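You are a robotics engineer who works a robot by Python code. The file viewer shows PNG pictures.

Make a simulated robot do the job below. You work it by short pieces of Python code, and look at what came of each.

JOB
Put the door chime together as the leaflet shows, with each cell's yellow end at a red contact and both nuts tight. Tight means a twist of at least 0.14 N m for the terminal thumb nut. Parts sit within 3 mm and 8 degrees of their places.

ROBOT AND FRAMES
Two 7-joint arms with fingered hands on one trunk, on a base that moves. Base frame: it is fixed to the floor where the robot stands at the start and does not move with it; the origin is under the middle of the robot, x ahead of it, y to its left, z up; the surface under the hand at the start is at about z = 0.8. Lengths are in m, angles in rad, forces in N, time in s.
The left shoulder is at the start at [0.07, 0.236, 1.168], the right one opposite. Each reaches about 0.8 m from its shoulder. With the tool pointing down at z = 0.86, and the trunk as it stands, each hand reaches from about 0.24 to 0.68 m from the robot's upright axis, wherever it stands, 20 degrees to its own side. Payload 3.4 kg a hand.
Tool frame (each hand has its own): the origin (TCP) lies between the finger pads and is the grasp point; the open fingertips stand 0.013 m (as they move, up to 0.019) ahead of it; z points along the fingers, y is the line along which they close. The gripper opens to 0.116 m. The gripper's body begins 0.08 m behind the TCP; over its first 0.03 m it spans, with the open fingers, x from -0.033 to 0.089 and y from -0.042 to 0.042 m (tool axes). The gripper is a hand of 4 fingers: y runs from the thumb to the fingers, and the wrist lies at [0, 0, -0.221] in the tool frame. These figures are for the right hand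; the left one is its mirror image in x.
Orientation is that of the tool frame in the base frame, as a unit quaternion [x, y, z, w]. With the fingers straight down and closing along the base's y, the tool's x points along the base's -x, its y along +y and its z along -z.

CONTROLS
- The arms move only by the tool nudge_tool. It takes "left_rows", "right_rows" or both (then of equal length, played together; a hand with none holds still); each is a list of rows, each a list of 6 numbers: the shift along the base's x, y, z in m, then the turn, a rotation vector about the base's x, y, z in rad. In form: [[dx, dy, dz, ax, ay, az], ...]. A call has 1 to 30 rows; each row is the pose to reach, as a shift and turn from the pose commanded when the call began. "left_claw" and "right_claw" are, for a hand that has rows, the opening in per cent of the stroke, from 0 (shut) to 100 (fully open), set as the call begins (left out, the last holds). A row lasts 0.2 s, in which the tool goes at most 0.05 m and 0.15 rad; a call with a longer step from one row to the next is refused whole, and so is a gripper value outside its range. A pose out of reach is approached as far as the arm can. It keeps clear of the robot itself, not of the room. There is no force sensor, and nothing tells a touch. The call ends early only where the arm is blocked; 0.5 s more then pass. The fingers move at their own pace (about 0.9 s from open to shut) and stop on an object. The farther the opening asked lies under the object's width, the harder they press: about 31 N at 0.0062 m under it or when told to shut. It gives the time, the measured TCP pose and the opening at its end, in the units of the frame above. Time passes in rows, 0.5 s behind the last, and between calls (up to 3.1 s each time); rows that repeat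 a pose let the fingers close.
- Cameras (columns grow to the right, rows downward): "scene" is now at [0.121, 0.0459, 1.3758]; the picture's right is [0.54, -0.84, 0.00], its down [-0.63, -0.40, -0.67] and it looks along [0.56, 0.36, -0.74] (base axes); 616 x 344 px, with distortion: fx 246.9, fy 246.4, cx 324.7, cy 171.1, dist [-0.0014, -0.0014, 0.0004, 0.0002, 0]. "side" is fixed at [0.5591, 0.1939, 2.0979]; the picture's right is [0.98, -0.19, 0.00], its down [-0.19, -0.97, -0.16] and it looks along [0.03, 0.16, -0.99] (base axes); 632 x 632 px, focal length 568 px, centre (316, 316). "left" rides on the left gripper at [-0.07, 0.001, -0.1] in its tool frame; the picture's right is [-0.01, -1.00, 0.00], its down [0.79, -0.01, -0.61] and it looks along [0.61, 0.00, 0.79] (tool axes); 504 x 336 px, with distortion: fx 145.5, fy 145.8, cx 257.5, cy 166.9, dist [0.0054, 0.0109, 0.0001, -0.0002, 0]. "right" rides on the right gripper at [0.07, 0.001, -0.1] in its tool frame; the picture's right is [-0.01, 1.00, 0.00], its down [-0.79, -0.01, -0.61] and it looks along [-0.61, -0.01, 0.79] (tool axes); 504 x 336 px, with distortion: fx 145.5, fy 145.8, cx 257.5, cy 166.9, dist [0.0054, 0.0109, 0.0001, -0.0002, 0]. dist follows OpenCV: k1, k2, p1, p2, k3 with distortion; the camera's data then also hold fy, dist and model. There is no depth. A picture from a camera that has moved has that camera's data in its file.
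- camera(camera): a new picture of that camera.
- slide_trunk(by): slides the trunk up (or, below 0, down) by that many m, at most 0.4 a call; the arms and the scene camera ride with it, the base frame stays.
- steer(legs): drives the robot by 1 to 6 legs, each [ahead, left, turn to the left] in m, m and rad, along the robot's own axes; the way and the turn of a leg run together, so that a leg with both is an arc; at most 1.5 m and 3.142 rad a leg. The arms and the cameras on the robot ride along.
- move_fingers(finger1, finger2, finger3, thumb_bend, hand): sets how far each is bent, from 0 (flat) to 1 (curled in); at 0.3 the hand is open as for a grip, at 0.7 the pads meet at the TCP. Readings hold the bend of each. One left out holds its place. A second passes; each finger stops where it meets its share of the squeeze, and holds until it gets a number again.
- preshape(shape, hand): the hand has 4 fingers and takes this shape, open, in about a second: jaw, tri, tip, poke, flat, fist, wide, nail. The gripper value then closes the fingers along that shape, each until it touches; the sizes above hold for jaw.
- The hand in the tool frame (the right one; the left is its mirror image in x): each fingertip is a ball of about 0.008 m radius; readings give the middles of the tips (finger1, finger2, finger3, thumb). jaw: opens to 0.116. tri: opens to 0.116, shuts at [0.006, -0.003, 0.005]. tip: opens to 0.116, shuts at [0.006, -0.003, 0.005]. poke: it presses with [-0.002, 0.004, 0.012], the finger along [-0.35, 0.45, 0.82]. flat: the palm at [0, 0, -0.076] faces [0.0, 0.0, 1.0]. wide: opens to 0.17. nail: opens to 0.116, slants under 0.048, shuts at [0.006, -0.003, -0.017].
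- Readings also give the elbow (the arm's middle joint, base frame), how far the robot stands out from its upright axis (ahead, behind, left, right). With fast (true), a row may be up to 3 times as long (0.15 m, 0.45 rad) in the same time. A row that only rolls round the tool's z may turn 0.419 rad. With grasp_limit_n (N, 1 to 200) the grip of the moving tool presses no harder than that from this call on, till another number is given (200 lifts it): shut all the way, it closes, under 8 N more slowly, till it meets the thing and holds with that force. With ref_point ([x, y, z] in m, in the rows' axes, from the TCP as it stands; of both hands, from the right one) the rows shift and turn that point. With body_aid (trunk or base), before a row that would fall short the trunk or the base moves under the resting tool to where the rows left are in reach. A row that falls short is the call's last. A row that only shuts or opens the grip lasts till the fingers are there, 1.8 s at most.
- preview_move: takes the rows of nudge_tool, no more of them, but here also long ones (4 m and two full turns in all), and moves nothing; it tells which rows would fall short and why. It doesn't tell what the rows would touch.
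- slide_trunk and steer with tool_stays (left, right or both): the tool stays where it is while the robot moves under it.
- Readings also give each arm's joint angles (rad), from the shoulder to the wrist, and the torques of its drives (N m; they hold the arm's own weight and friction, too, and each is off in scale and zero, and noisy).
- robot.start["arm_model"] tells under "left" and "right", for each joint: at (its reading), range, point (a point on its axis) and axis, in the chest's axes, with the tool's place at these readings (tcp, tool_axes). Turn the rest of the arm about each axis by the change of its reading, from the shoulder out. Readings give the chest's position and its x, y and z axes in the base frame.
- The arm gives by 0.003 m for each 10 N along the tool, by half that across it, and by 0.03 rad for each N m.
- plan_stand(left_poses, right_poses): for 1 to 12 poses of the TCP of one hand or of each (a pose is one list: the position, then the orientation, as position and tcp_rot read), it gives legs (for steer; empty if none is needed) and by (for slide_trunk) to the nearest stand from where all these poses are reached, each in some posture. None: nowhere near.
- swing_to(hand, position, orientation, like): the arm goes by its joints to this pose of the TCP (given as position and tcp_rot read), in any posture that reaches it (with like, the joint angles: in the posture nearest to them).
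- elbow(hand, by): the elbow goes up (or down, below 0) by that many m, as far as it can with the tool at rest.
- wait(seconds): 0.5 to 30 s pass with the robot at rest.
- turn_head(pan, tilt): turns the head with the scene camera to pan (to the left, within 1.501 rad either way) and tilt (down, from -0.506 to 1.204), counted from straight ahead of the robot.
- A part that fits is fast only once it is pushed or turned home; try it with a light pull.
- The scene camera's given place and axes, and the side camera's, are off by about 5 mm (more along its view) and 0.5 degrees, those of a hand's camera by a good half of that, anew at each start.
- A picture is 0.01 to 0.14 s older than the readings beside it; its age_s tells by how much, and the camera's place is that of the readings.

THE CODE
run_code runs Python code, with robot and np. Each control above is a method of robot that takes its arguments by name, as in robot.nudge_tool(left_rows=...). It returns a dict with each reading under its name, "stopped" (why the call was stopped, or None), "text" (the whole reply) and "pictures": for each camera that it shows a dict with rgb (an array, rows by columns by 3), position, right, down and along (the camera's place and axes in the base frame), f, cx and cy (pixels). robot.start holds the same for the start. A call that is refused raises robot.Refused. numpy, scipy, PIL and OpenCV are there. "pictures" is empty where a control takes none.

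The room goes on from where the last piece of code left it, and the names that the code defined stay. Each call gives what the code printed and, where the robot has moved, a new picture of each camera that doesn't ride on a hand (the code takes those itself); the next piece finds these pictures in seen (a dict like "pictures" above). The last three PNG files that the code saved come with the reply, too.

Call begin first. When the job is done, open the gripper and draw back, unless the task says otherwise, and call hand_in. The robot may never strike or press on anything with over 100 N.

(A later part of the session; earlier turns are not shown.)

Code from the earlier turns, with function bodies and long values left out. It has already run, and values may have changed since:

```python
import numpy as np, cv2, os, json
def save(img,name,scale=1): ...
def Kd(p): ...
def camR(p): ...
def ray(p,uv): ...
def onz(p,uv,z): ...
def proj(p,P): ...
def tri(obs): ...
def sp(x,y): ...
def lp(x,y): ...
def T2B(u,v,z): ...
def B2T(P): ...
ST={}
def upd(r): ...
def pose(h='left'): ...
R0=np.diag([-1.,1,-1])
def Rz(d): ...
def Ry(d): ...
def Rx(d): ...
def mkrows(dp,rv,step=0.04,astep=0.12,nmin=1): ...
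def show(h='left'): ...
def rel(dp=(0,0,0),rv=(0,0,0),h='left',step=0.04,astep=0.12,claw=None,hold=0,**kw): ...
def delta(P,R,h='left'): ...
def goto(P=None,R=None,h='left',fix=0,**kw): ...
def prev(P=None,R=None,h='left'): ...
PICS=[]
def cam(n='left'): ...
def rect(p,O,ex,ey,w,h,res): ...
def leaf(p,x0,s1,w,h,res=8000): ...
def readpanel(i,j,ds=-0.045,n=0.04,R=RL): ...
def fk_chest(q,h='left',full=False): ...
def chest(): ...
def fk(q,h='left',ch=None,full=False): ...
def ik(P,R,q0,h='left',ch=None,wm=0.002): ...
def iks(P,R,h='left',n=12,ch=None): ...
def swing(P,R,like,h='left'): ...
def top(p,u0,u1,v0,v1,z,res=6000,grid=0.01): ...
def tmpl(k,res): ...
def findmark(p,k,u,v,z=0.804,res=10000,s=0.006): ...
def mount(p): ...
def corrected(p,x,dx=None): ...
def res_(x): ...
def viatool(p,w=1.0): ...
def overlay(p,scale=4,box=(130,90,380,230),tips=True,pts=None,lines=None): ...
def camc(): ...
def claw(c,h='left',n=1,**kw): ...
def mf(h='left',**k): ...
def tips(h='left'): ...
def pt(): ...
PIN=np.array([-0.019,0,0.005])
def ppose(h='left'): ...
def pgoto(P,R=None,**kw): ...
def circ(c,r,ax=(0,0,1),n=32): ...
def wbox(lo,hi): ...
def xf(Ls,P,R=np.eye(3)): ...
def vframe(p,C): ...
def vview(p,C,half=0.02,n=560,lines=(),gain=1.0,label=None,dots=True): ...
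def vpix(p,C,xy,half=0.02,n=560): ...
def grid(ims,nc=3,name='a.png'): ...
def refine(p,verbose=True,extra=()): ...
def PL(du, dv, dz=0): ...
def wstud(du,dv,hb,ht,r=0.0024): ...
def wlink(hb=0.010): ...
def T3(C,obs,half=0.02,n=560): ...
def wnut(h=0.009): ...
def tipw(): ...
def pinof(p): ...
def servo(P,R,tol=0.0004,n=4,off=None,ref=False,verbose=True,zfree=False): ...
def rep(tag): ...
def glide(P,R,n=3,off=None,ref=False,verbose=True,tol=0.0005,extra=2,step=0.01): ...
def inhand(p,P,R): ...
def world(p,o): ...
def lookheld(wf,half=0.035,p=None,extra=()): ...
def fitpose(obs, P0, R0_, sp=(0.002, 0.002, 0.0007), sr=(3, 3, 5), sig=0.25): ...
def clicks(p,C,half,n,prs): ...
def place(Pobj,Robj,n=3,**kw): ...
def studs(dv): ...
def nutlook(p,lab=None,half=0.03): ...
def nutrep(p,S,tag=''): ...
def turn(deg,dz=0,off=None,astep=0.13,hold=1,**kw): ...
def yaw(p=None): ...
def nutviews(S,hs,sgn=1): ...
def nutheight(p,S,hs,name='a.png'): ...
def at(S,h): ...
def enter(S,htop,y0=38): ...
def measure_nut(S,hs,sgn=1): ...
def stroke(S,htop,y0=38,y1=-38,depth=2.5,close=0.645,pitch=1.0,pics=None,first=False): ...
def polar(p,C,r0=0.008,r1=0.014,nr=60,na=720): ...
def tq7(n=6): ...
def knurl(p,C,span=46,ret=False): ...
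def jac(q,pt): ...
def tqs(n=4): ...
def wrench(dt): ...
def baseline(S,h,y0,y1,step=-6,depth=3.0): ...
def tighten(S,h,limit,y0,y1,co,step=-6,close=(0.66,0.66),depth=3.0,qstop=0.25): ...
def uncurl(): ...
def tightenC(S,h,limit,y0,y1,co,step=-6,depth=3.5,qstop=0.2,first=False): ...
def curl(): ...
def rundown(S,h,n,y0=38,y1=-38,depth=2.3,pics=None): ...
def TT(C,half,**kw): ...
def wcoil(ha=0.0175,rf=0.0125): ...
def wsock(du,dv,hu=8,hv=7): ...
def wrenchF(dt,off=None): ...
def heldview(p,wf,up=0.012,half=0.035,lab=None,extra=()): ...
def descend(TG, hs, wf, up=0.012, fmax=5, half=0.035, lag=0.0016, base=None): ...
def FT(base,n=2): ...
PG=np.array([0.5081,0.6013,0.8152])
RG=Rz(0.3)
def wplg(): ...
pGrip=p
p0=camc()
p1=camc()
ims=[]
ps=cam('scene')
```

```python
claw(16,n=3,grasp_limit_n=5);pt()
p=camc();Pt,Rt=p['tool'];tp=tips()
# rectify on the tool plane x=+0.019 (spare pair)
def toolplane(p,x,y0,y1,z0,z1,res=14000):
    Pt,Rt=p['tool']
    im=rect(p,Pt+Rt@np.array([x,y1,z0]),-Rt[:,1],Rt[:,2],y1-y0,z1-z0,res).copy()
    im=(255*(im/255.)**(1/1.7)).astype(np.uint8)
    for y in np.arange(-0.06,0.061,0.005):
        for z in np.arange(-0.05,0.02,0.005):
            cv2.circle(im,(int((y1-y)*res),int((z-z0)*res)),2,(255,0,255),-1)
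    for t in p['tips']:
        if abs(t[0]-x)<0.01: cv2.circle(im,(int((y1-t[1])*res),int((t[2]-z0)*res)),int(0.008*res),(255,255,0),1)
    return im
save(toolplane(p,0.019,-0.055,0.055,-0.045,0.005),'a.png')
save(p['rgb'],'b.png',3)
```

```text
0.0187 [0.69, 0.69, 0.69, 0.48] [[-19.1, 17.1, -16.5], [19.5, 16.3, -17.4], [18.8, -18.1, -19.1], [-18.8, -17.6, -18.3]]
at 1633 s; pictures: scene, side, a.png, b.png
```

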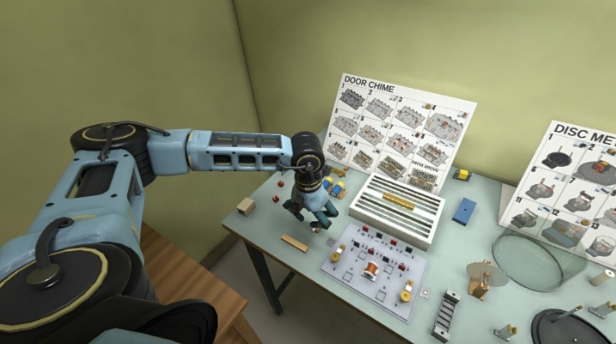

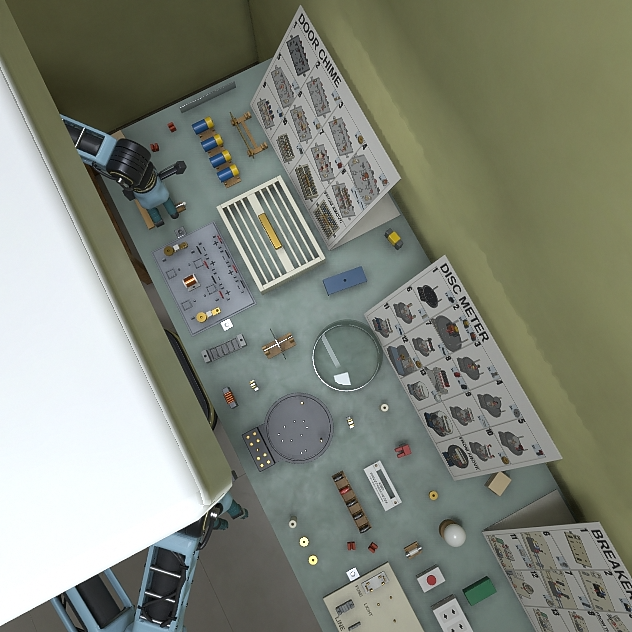

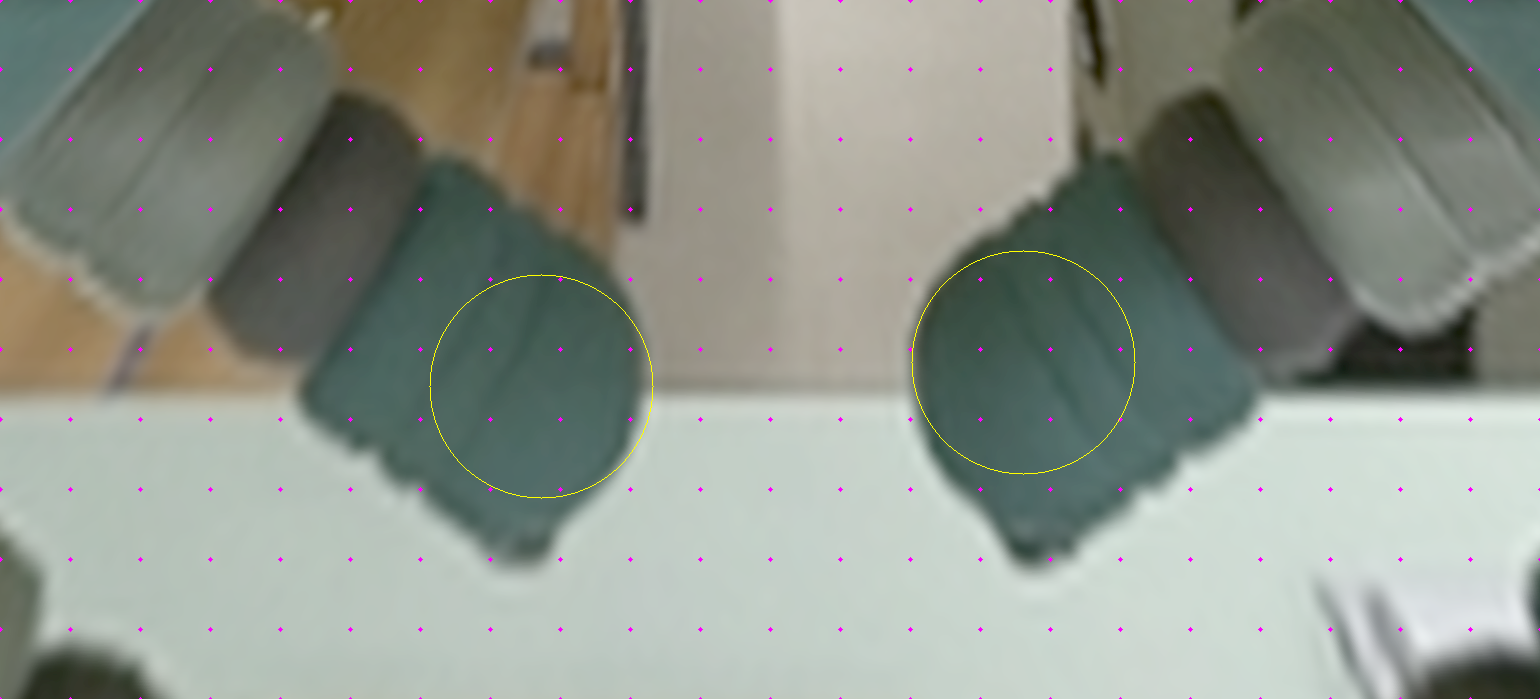

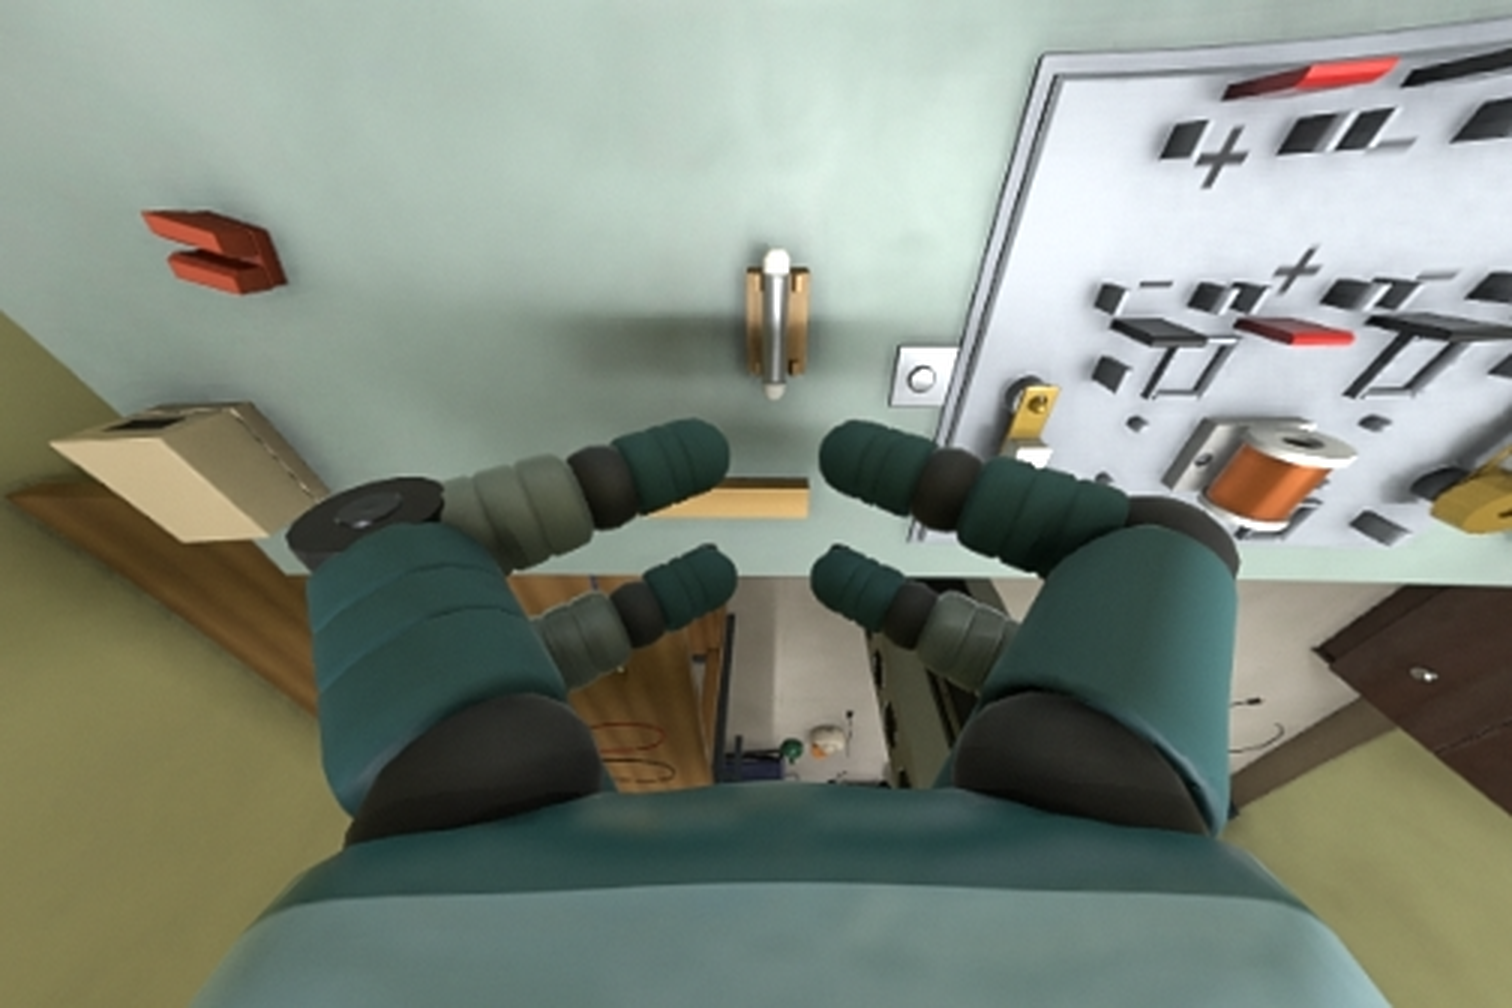

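```python
upd(robot.preshape(shape='jaw',hand='left'));claw(16,n=3,grasp_limit_n=5);pt()
RH=RG@R0
p=glide(PG+[0.0,0,0.025],RH,n=2)
wcr=wbox([-0.016,-0.010,0.8014-PG[2]],[0.016,0.010,0.810-PG[2]])
a=vview(p,PG,0.035,lines=xf(wplg()+wcr,PG,RG),gain=1.3)
p=glide(PG+[0.0,0,0.0035],RH,n=3)
b=vview(p,PG,0.035,lines=xf(wplg()+wcr,PG,RG),gain=1.3)
grid([a,b],2)
```

```text
0.0171 [0.63, 0.63, 0.64, 0.64] [[-18.7, 17.8, 5.2], [19.4, 18.5, 5.4], [19.0, -17.5, 4.2], [-18.7, -16.9, 5.2]]
glide: meas-target [-0.09 -0.57  0.69] est [-0.04 -0.23  0.27] rot [-0.01 -0.05 -0.02] n 3
glide: meas-target [-0.27 -0.36  0.04] est [-0.11 -0.15  0.01] rot [ 0.1  -0.14  0.  ] n 3
at 1640 s; pictures: scene, side, a.png
```

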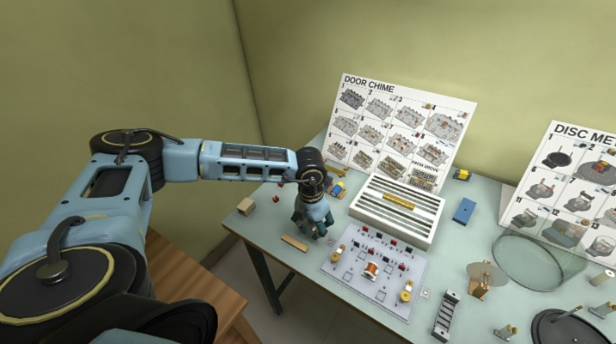

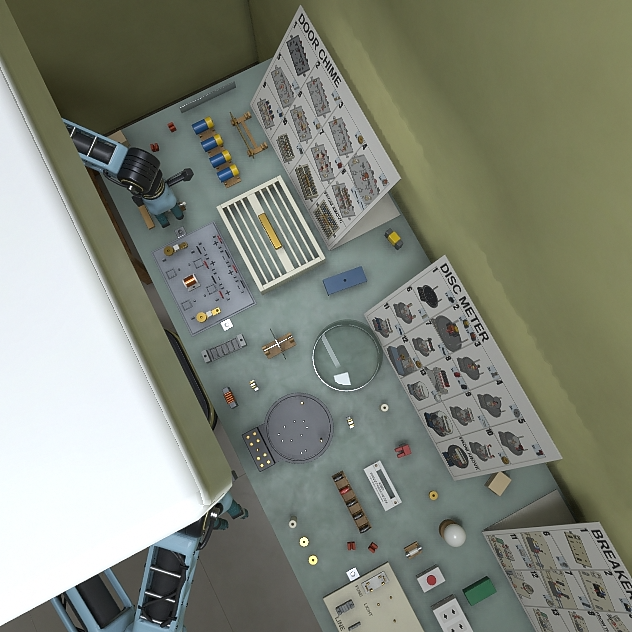

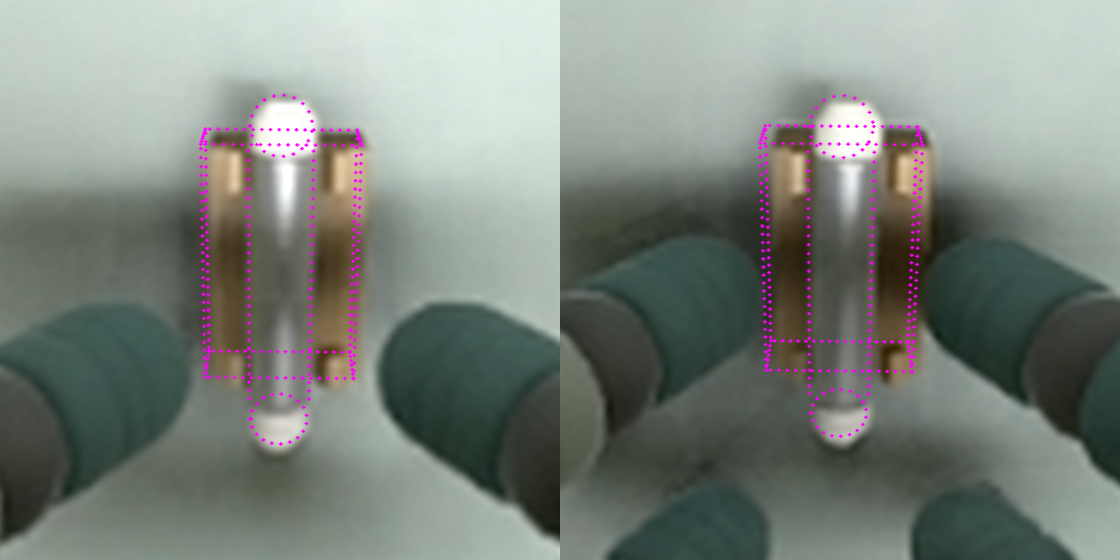

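```python
rel([0,-0.0003,0],hold=1)
claw(0,n=2,grasp_limit_n=4);pt()
ims=[]
p=camc();ims.append(vview(p,PG,0.04,lines=xf(wplg()+wcr,PG,RG),gain=1.3))
for k in range(2):
    rel([-0.003,0,0],step=0.0015,hold=1);pt()
    p=camc();ims.append(vview(p,PG,0.04,lines=xf(wplg()+wcr,PG,RG),gain=1.3))
grid(ims)
```

```text
0.0002 [0.7, 0.71, 0.71, 0.7] [[-18.8, 8.8, 3.8], [19.2, 5.8, 3.5], [19.2, -6.8, 4.4], [-18.7, -8.5, 5.5]]
0.0002 [0.7, 0.71, 0.71, 0.7] [[-18.8, 8.8, 3.8], [19.2, 5.8, 3.5], [19.2, -6.8, 4.4], [-19.0, -8.1, 5.9]]
0.0002 [0.69, 0.71, 0.71, 0.7] [[-19.4, 8.6, 5.0], [19.2, 5.8, 3.5], [19.2, -6.8, 4.4], [-19.1, -6.3, 4.7]]
at 1644 s; pictures: scene, side, a.png
```

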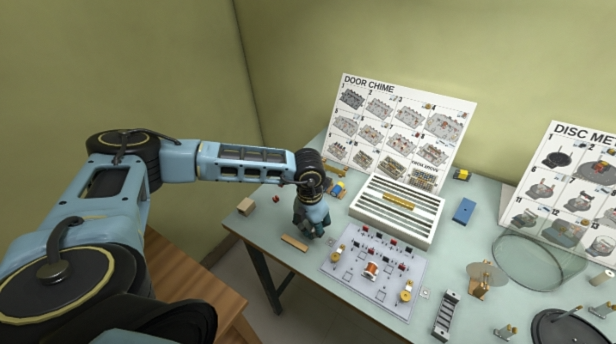

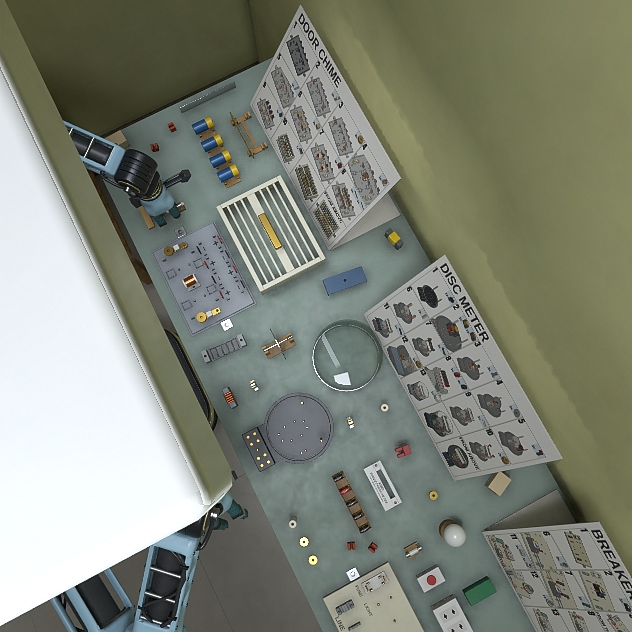

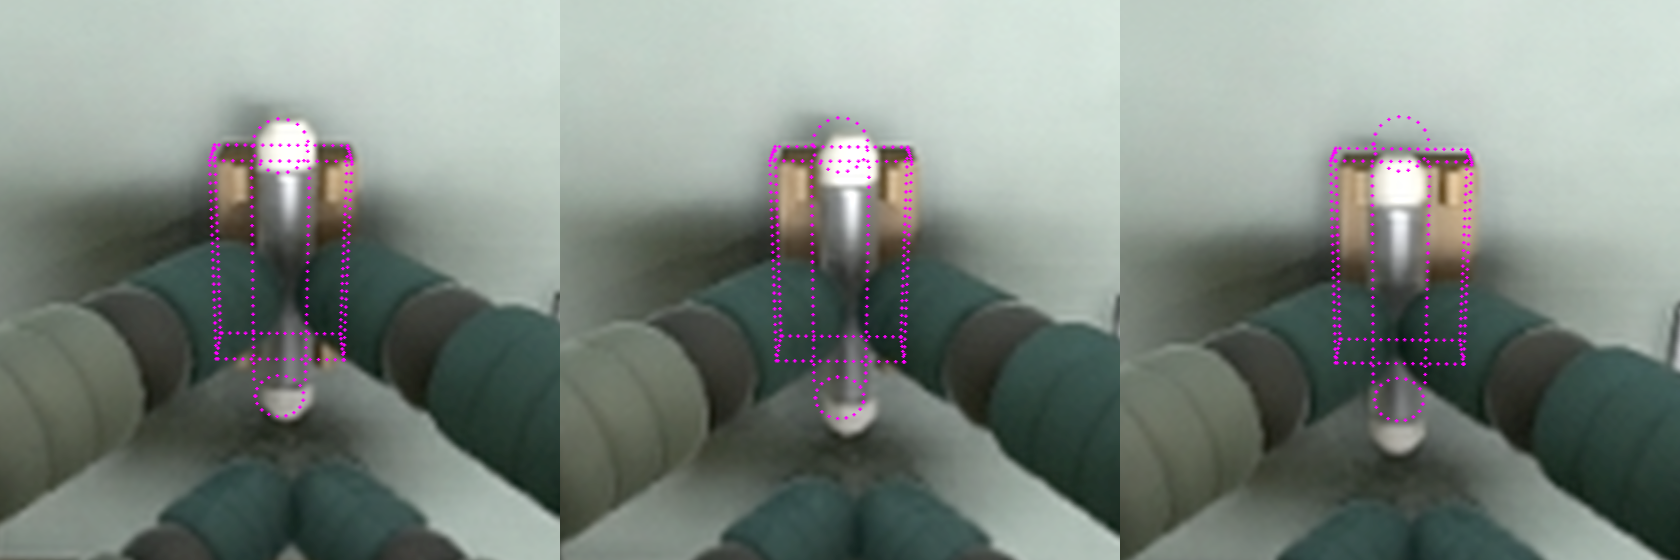

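```python
claw(16,n=3);pt()
p=glide(PG+[0.003,-0.0002,0.0033],RH,n=2)
ims=[vview(p,PG,0.04,lines=xf(wplg()+wcr,PG,RG),gain=1.3)]
claw(0,n=2,grasp_limit_n=4);pt()
for k in range(2):
    rel([-0.0028,0,0],step=0.0015,hold=1);pt()
    p=camc();ims.append(vview(p,PG,0.04,lines=xf(wplg()+wcr,PG,RG),gain=1.3))
claw(16,n=3);pt()
p=camc();ims.append(vview(p,PG,0.04,lines=xf(wplg(),PG+[-0.011,0,0],RG)+xf(wcr,PG,RG),gain=1.3))
grid(ims,2)
```

```text
0.0199 [0.63, 0.64, 0.64, 0.63] [[-19.3, 18.1, 4.7], [18.2, 17.3, 5.0], [18.7, -16.7, 3.9], [-18.9, -18.7, 4.9]]
glide: meas-target [ 0.64 -0.    0.36] est [ 0.25 -0.    0.15] rot [-0.02 -0.02 -0.05] n 2
0.0002 [0.7, 0.71, 0.7, 0.7] [[-19.4, 7.9, 4.8], [19.0, 5.2, 5.3], [18.5, -6.9, 4.5], [-18.9, -8.4, 4.3]]
0.0002 [0.7, 0.71, 0.7, 0.72] [[-19.4, 7.9, 4.8], [19.0, 5.2, 5.3], [19.5, -6.8, 4.3], [-18.8, -7.7, 3.5]]
0.0002 [0.7, 0.71, 0.7, 0.72] [[-19.1, 7.1, 3.9], [19.0, 5.2, 5.3], [19.5, -6.8, 4.3], [-18.8, -7.7, 3.5]]
0.0182 [0.64, 0.64, 0.64, 0.64] [[-19.1, 17.5, 4.2], [19.0, 16.8, 5.0], [19.1, -17.2, 5.0], [-18.8, -18.4, 5.3]]
at 1651 s; pictures: scene, side, a.png
```

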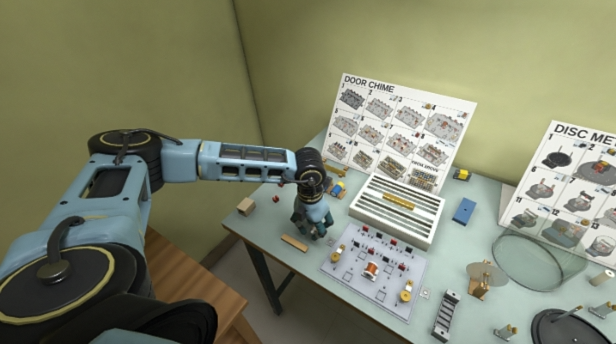

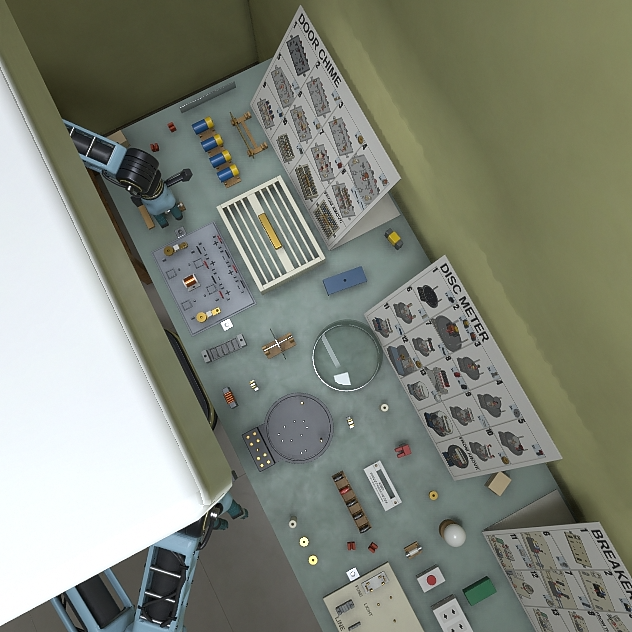

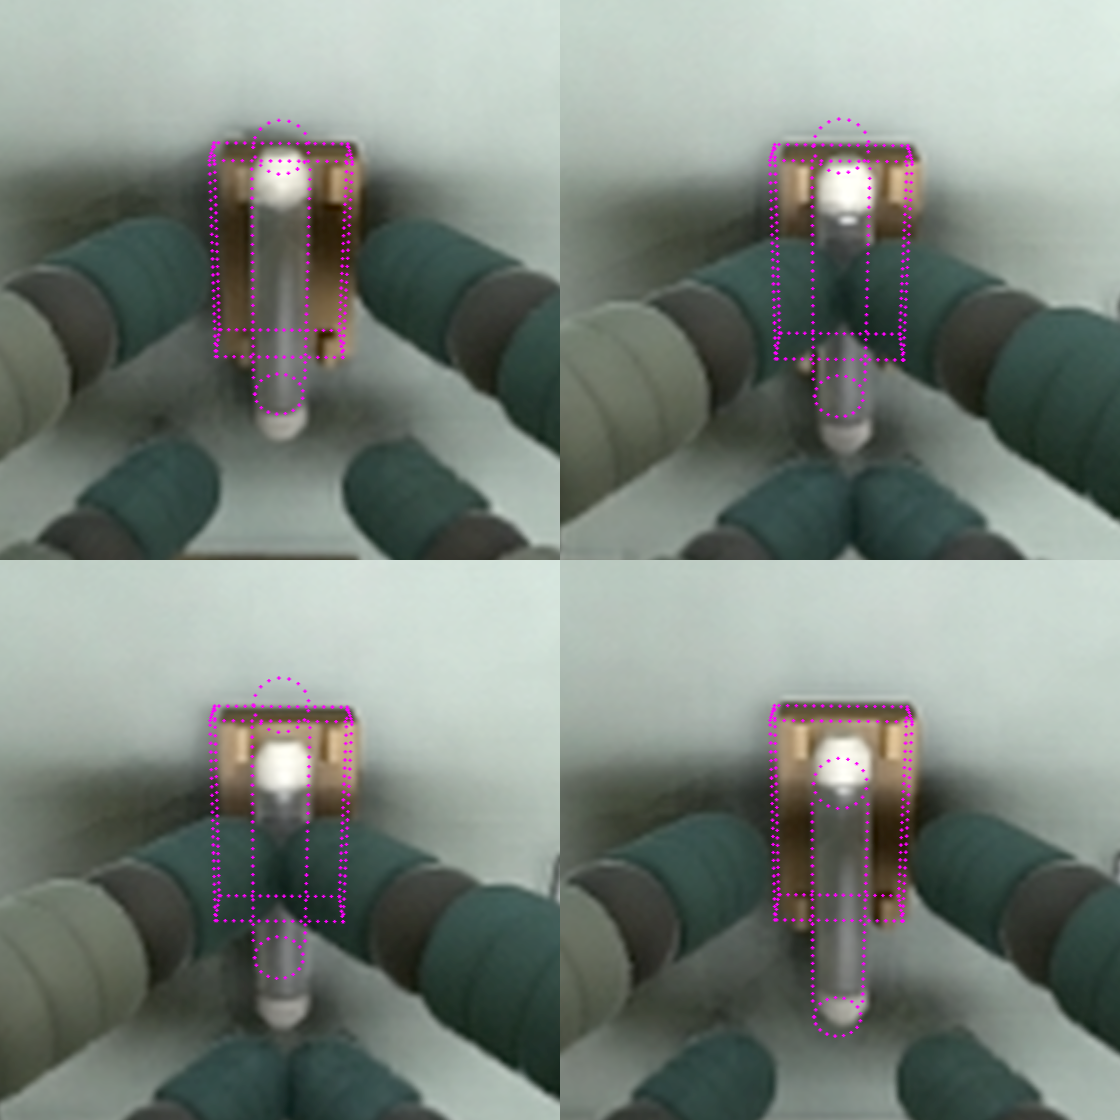

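```python
p=glide(PG+[0.000,-0.0002,0.0028],RH,n=1)
claw(0,n=2,grasp_limit_n=4);pt()
rel([-0.0035,0,0],step=0.0012,hold=1);pt()
claw(16,n=3);pt()
PG2=PG+[-0.0115,0,0]
p=camc();ims=[vview(p,PG2,0.04,lines=xf(wplg(),PG2,RG)+xf(wcr,PG,RG),gain=1.3)];V={'a':p}
rel([0,0,0.004])
p=glide(PG+[-0.0235,-0.0002,0.006],RH,n=2);V['b']=p
ims.append(vview(p,PG2,0.04,lines=xf(wplg(),PG2,RG)+xf(wcr,PG,RG),gain=1.3))
grid(ims,2)
```

```text
glide: meas-target [-0.56  0.05  0.53] est [-0.22  0.02  0.21] rot [ 0.03 -0.07  0.03] n 2
0.0009 [0.69, 0.71, 0.71, 0.7] [[-18.7, 9.2, 4.9], [19.2, 6.4, 3.7], [18.8, -5.8, 4.4], [-18.5, -8.1, 4.8]]
0.0001 [0.69, 0.71, 0.71, 0.7] [[-18.7, 9.2, 4.9], [19.2, 6.4, 3.7], [18.8, -5.8, 4.4], [-18.5, -8.1, 4.8]]
0.0198 [0.63, 0.64, 0.64, 0.63] [[-19.0, 18.4, 4.8], [19.3, 17.1, 3.5], [19.4, -16.4, 4.0], [-18.9, -17.9, 4.4]]
glide: meas-target [0.15 0.29 0.5 ] est [0.06 0.12 0.2 ] rot [ 0.06 -0.11 -0.03] n 4
at 1660 s; pictures: scene, side, a.png
```

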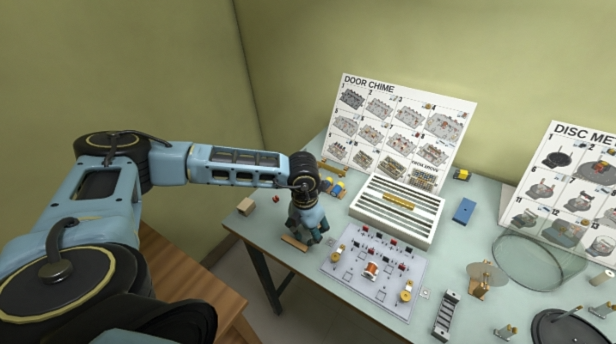

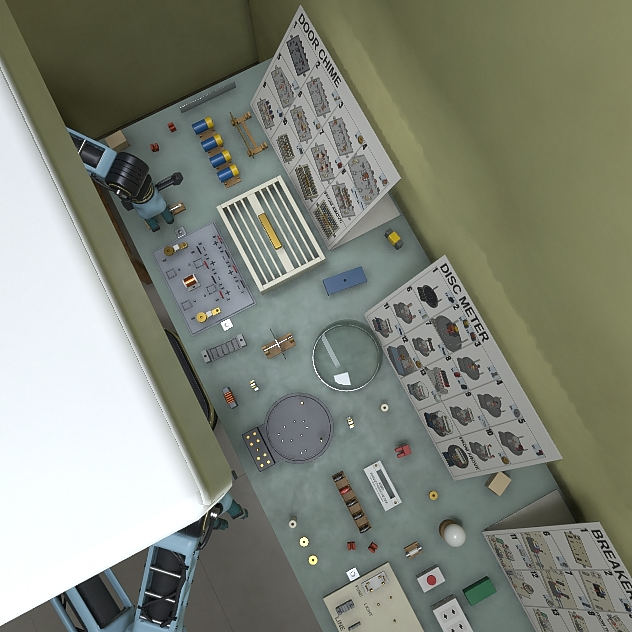

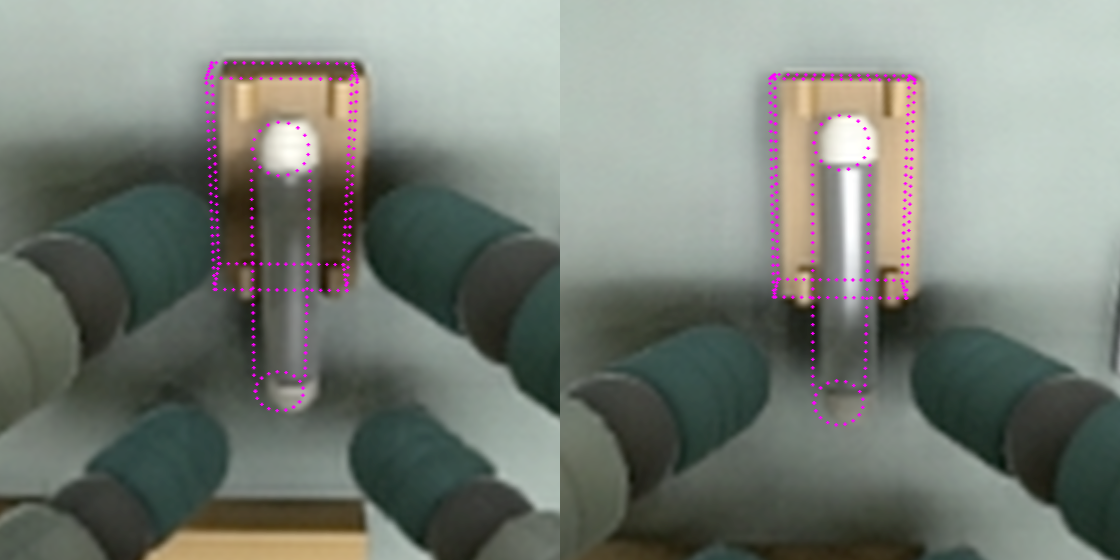

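```python
pa=V['a'];pb=V['b']
a=top(pa,0.41,0.48,0.56,0.68,0.8014,res=6000);b=top(pb,0.41,0.48,0.56,0.68,0.8014,res=6000)
c=top(PICS[-25] if False else p1,0.41,0.48,0.56,0.68,0.8014,res=6000)
ps=cam('side');d=top(ps,0.41,0.48,0.56,0.68,0.8014,res=6000)
grid([a,b,c,d],2)
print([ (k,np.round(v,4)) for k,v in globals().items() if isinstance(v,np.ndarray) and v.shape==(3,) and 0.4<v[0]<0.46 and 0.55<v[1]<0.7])
```

```text
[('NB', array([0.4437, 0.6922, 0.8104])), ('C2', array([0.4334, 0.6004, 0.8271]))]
at 1660 s; pictures: a.png
```

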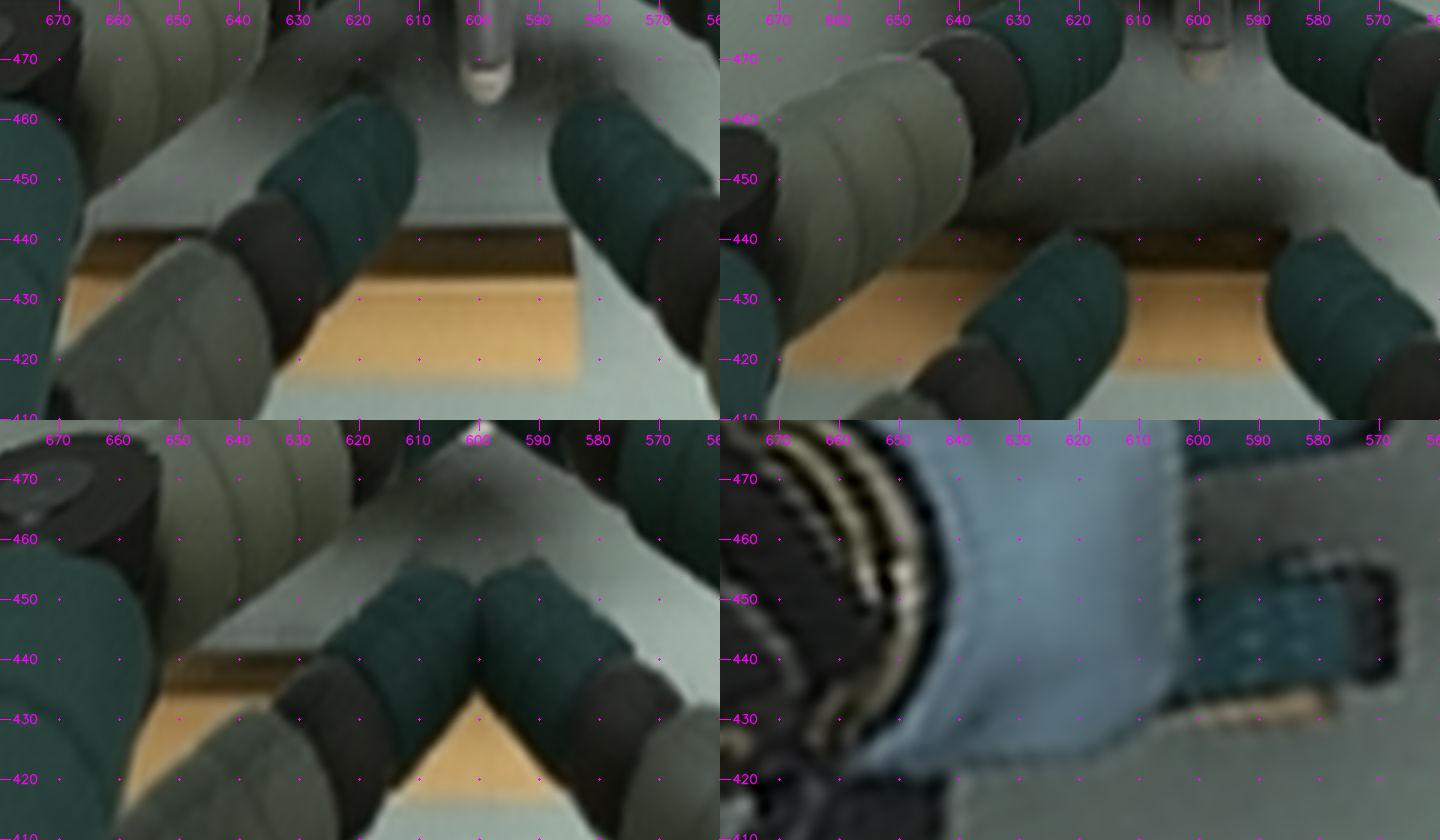

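```python
RH=Rz(0.3)@Ry(20)@R0
PP=np.array([0.4843,0.6004,0.8135])
prev(PP+[0,0,0.01]-RH@PIN,RH)
rel([0,0,0.004])
p=glide(PP+[0,0,0.012],RH,n=4);V['c']=p;show()
PG2=np.array([0.4969,0.6003,0.8148])
ims=[vview(p,PG2,0.04,lines=xf(wplg(),PG2,RG)+xf(wcr,PG,RG),gain=1.3)]
p=glide(PP,RH,n=3);V['d']=p
ims.append(vview(p,PG2,0.04,lines=xf(wplg(),PG2,RG)+xf(wcr,PG,RG),gain=1.3))
grid(ims,2)
```

```text
every row is in reach
left fingertips at the last pose, as now bent (base frame): [[0.287, 0.731, 0.822], [0.254, 0.72, 0.836], [0.263, 0.687, 0.836], [0.298, 0.697, 0.822]]
glide: meas-target [-0.24  0.62  0.2 ] est [-0.1   0.25  0.08] rot [0.1  0.26 0.06] n 6
left P [0.4679 0.6006 0.8362] rpy [ 0.11 20.24  0.35] w 0.0198 q [1.319, 0.955, -1.642, 1.644, -1.511, 1.574, -0.88] stop None
glide: meas-target [-0.11 -0.13  0.6 ] est [-0.04 -0.05  0.24] rot [-0.06  0.24  0.07] n 3
at 1666 s; pictures: scene, side, a.png
```

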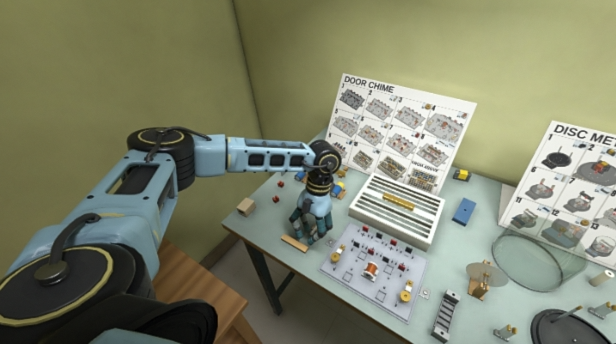

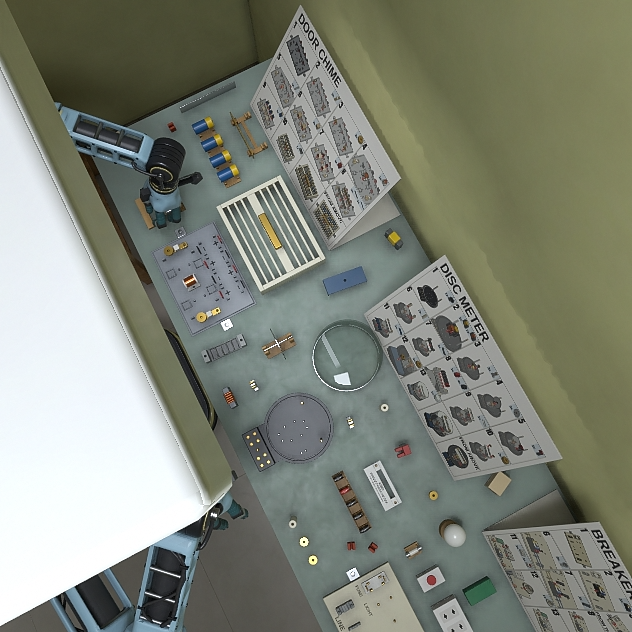

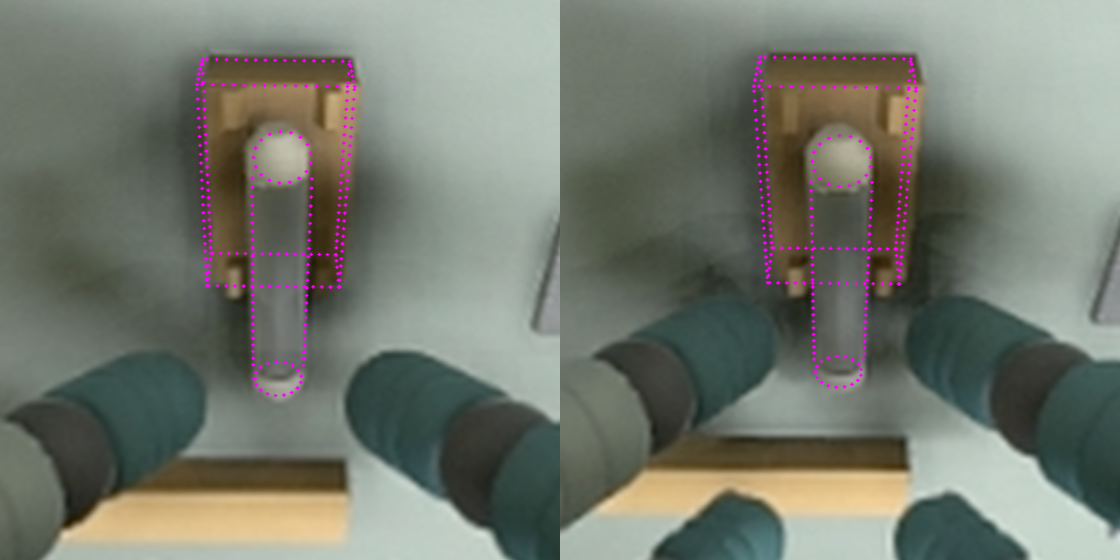

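```python
def sph(p,C,r):
    C=np.array(C,float);d=C-p['position'];return circ(C,r,d/np.linalg.norm(d))
def wpl(p,C,R,L=0.0195,r=0.004):
    a=C+R@[L,0,0];b=C-R@[L,0,0]
    d=C-p['position'];n=np.cross(R[:,0],d);n/=np.linalg.norm(n)
    return [sph(p,a,r),sph(p,b,r),np.array([a+n*r,b+n*r]),np.array([a-n*r,b-n*r])]
ims=[]
for s in(1,-1):
    for k in 'abcd':
        C=PG2+[s*0.0195,0,0]
        ims.append(vview(V[k],C,0.01,n=400,lines=[sph(V[k],C,0.004)],gain=1.3,label=k))
grid(ims,4)
```

```text
at 1666 s; pictures: a.png
```

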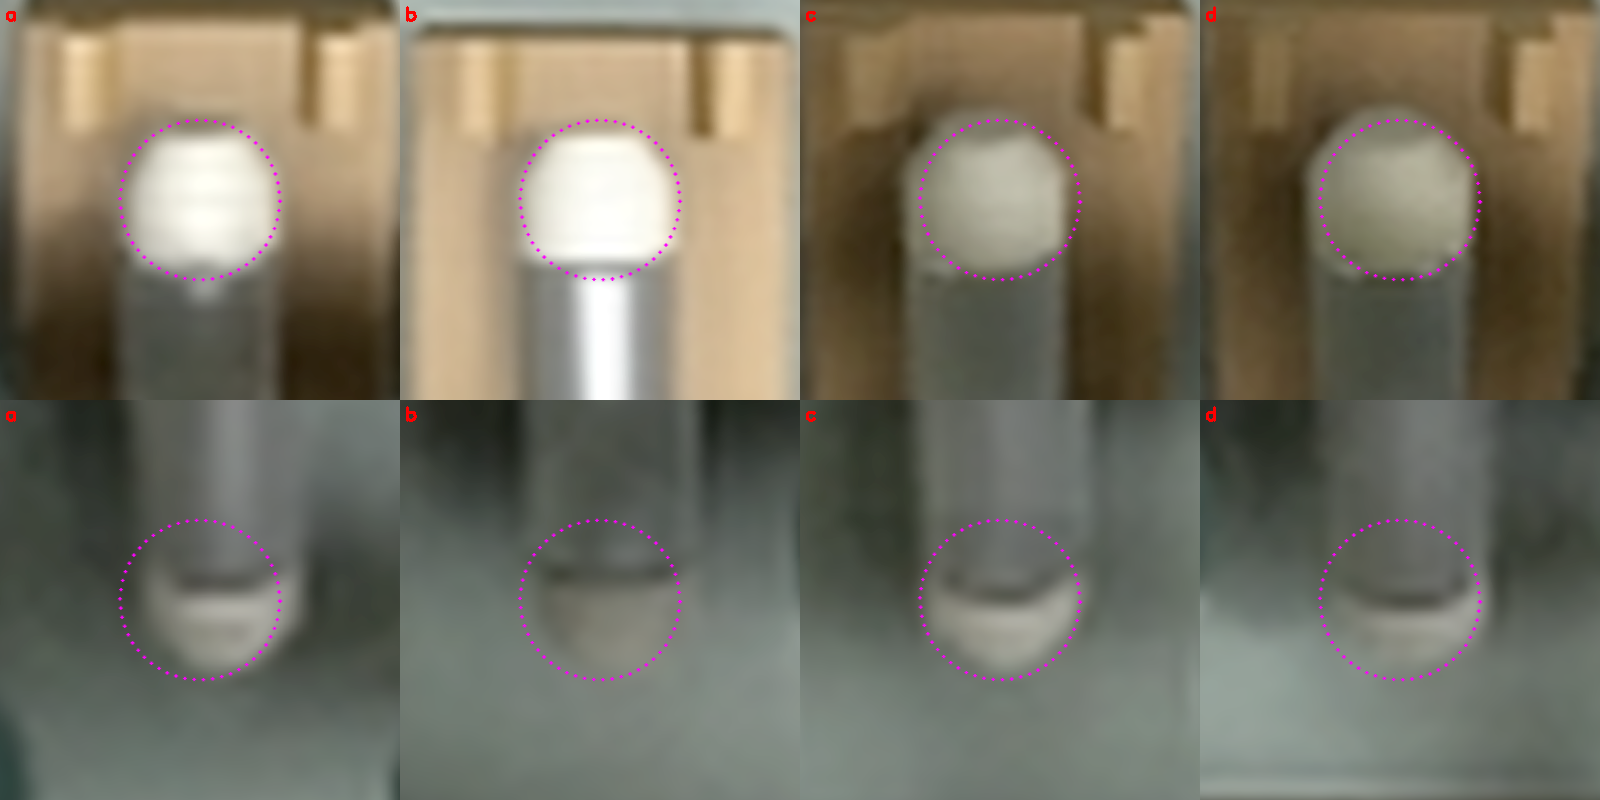

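```python
claw(0,n=2,grasp_limit_n=10);pt()
upd(robot.wait(seconds=0.5));pt()
pGrip=camc();RG2=Rz(1.0)
OH=inhand(pGrip,PG2+[0,0,-0.0003],RG2)
def held(p,half=0.035,lab=None,extra=()):
    C,Rr=world(p,OH);return vview(p,C,half,lines=wpl(p,C,Rr)+list(extra),gain=1.3,label=lab)
ims=[held(pGrip)]
for k in range(2):
    rel([0,0,0.002],step=0.001,hold=1);pt();ims.append(held(camc()))
grid(ims)
```

```text
0.003 [0.69, 0.71, 0.71, 0.69] [[-19.8, 9.8, 4.6], [19.2, 7.0, 4.5], [18.4, -6.0, 3.9], [-18.5, -9.0, 4.0]]
0.0031 [0.69, 0.71, 0.71, 0.69] [[-19.8, 9.8, 4.6], [19.2, 5.0, 3.8], [18.4, -6.0, 3.9], [-17.9, -7.8, 4.2]]
0.0031 [0.69, 0.71, 0.71, 0.69] [[-19.8, 9.8, 4.6], [19.2, 5.0, 3.8], [18.4, -6.0, 3.9], [-17.9, -7.8, 4.2]]
0.0031 [0.69, 0.71, 0.71, 0.69] [[-19.8, 9.8, 4.6], [19.2, 5.0, 3.8], [18.4, -6.0, 3.9], [-17.9, -7.8, 4.2]]
at 1670 s; pictures: scene, side, a.png
```

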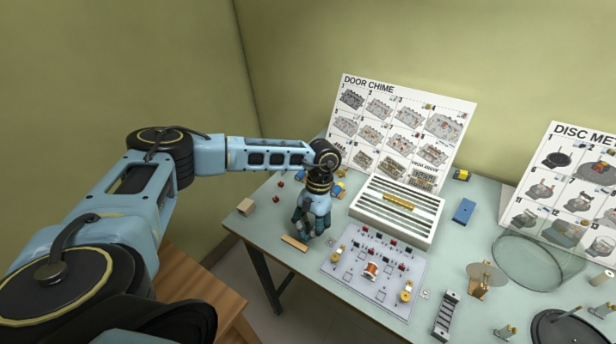

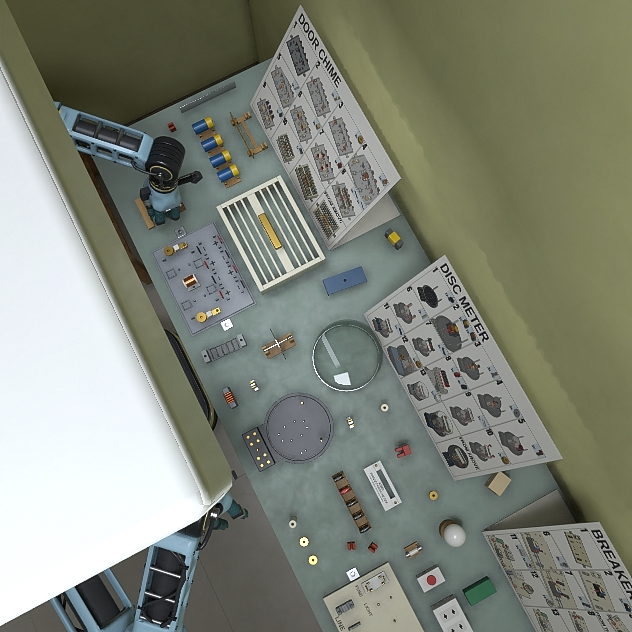

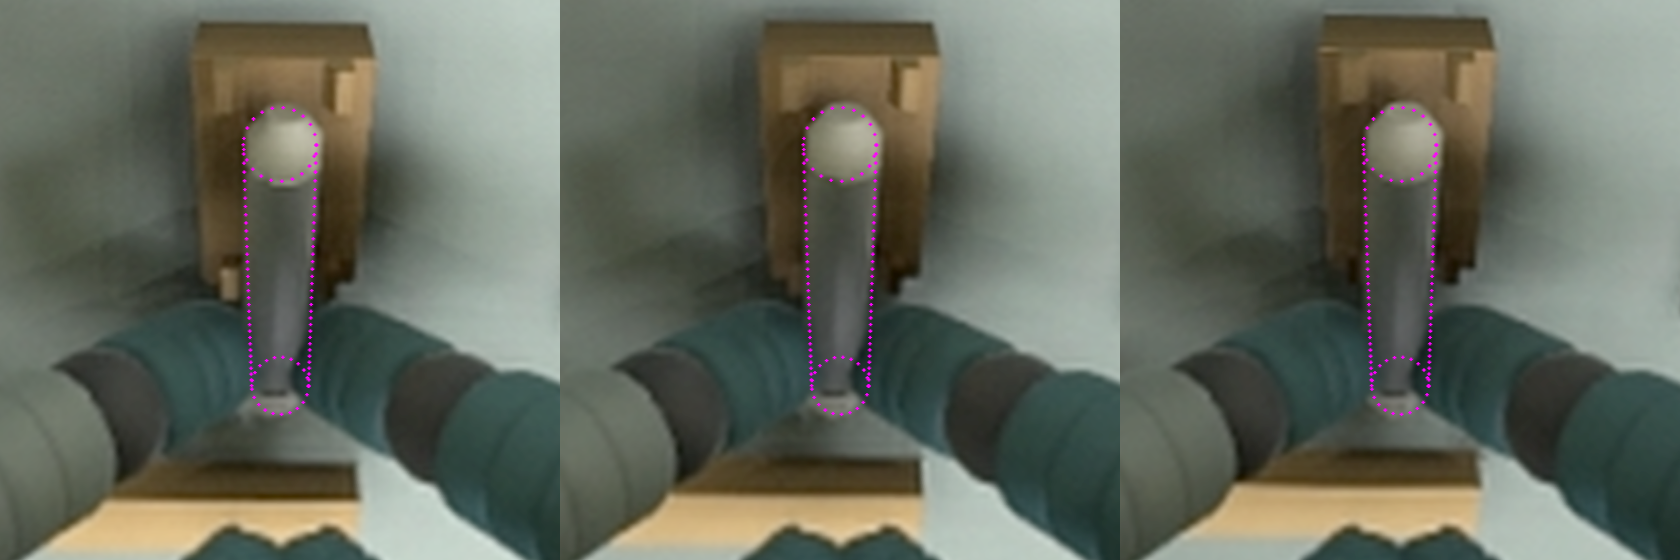

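```python
rel([0,0,0.006],step=0.002,hold=1);pt();pA=camc()
upd(robot.wait(seconds=8));pt();pB=camc()
def heldz(p,lab=None):
    C,Rr=world(p,OH);return vview(p,C+Rr@[0.015,0,0],0.012,lines=wpl(p,C,Rr),gain=1.3,label=lab)
grid([held(pGrip),held(pA),held(pB),heldz(pGrip),heldz(pA),heldz(pB)])
```

```text
0.0031 [0.69, 0.71, 0.71, 0.69] [[-19.8, 9.8, 4.6], [19.2, 5.0, 3.8], [18.4, -6.0, 3.9], [-17.9, -7.8, 4.2]]
0.0031 [0.69, 0.71, 0.71, 0.69] [[-19.8, 9.8, 4.6], [19.2, 5.0, 3.8], [18.4, -6.0, 3.9], [-18.5, -9.2, 4.5]]
at 1679 s; pictures: scene, side, a.png
```

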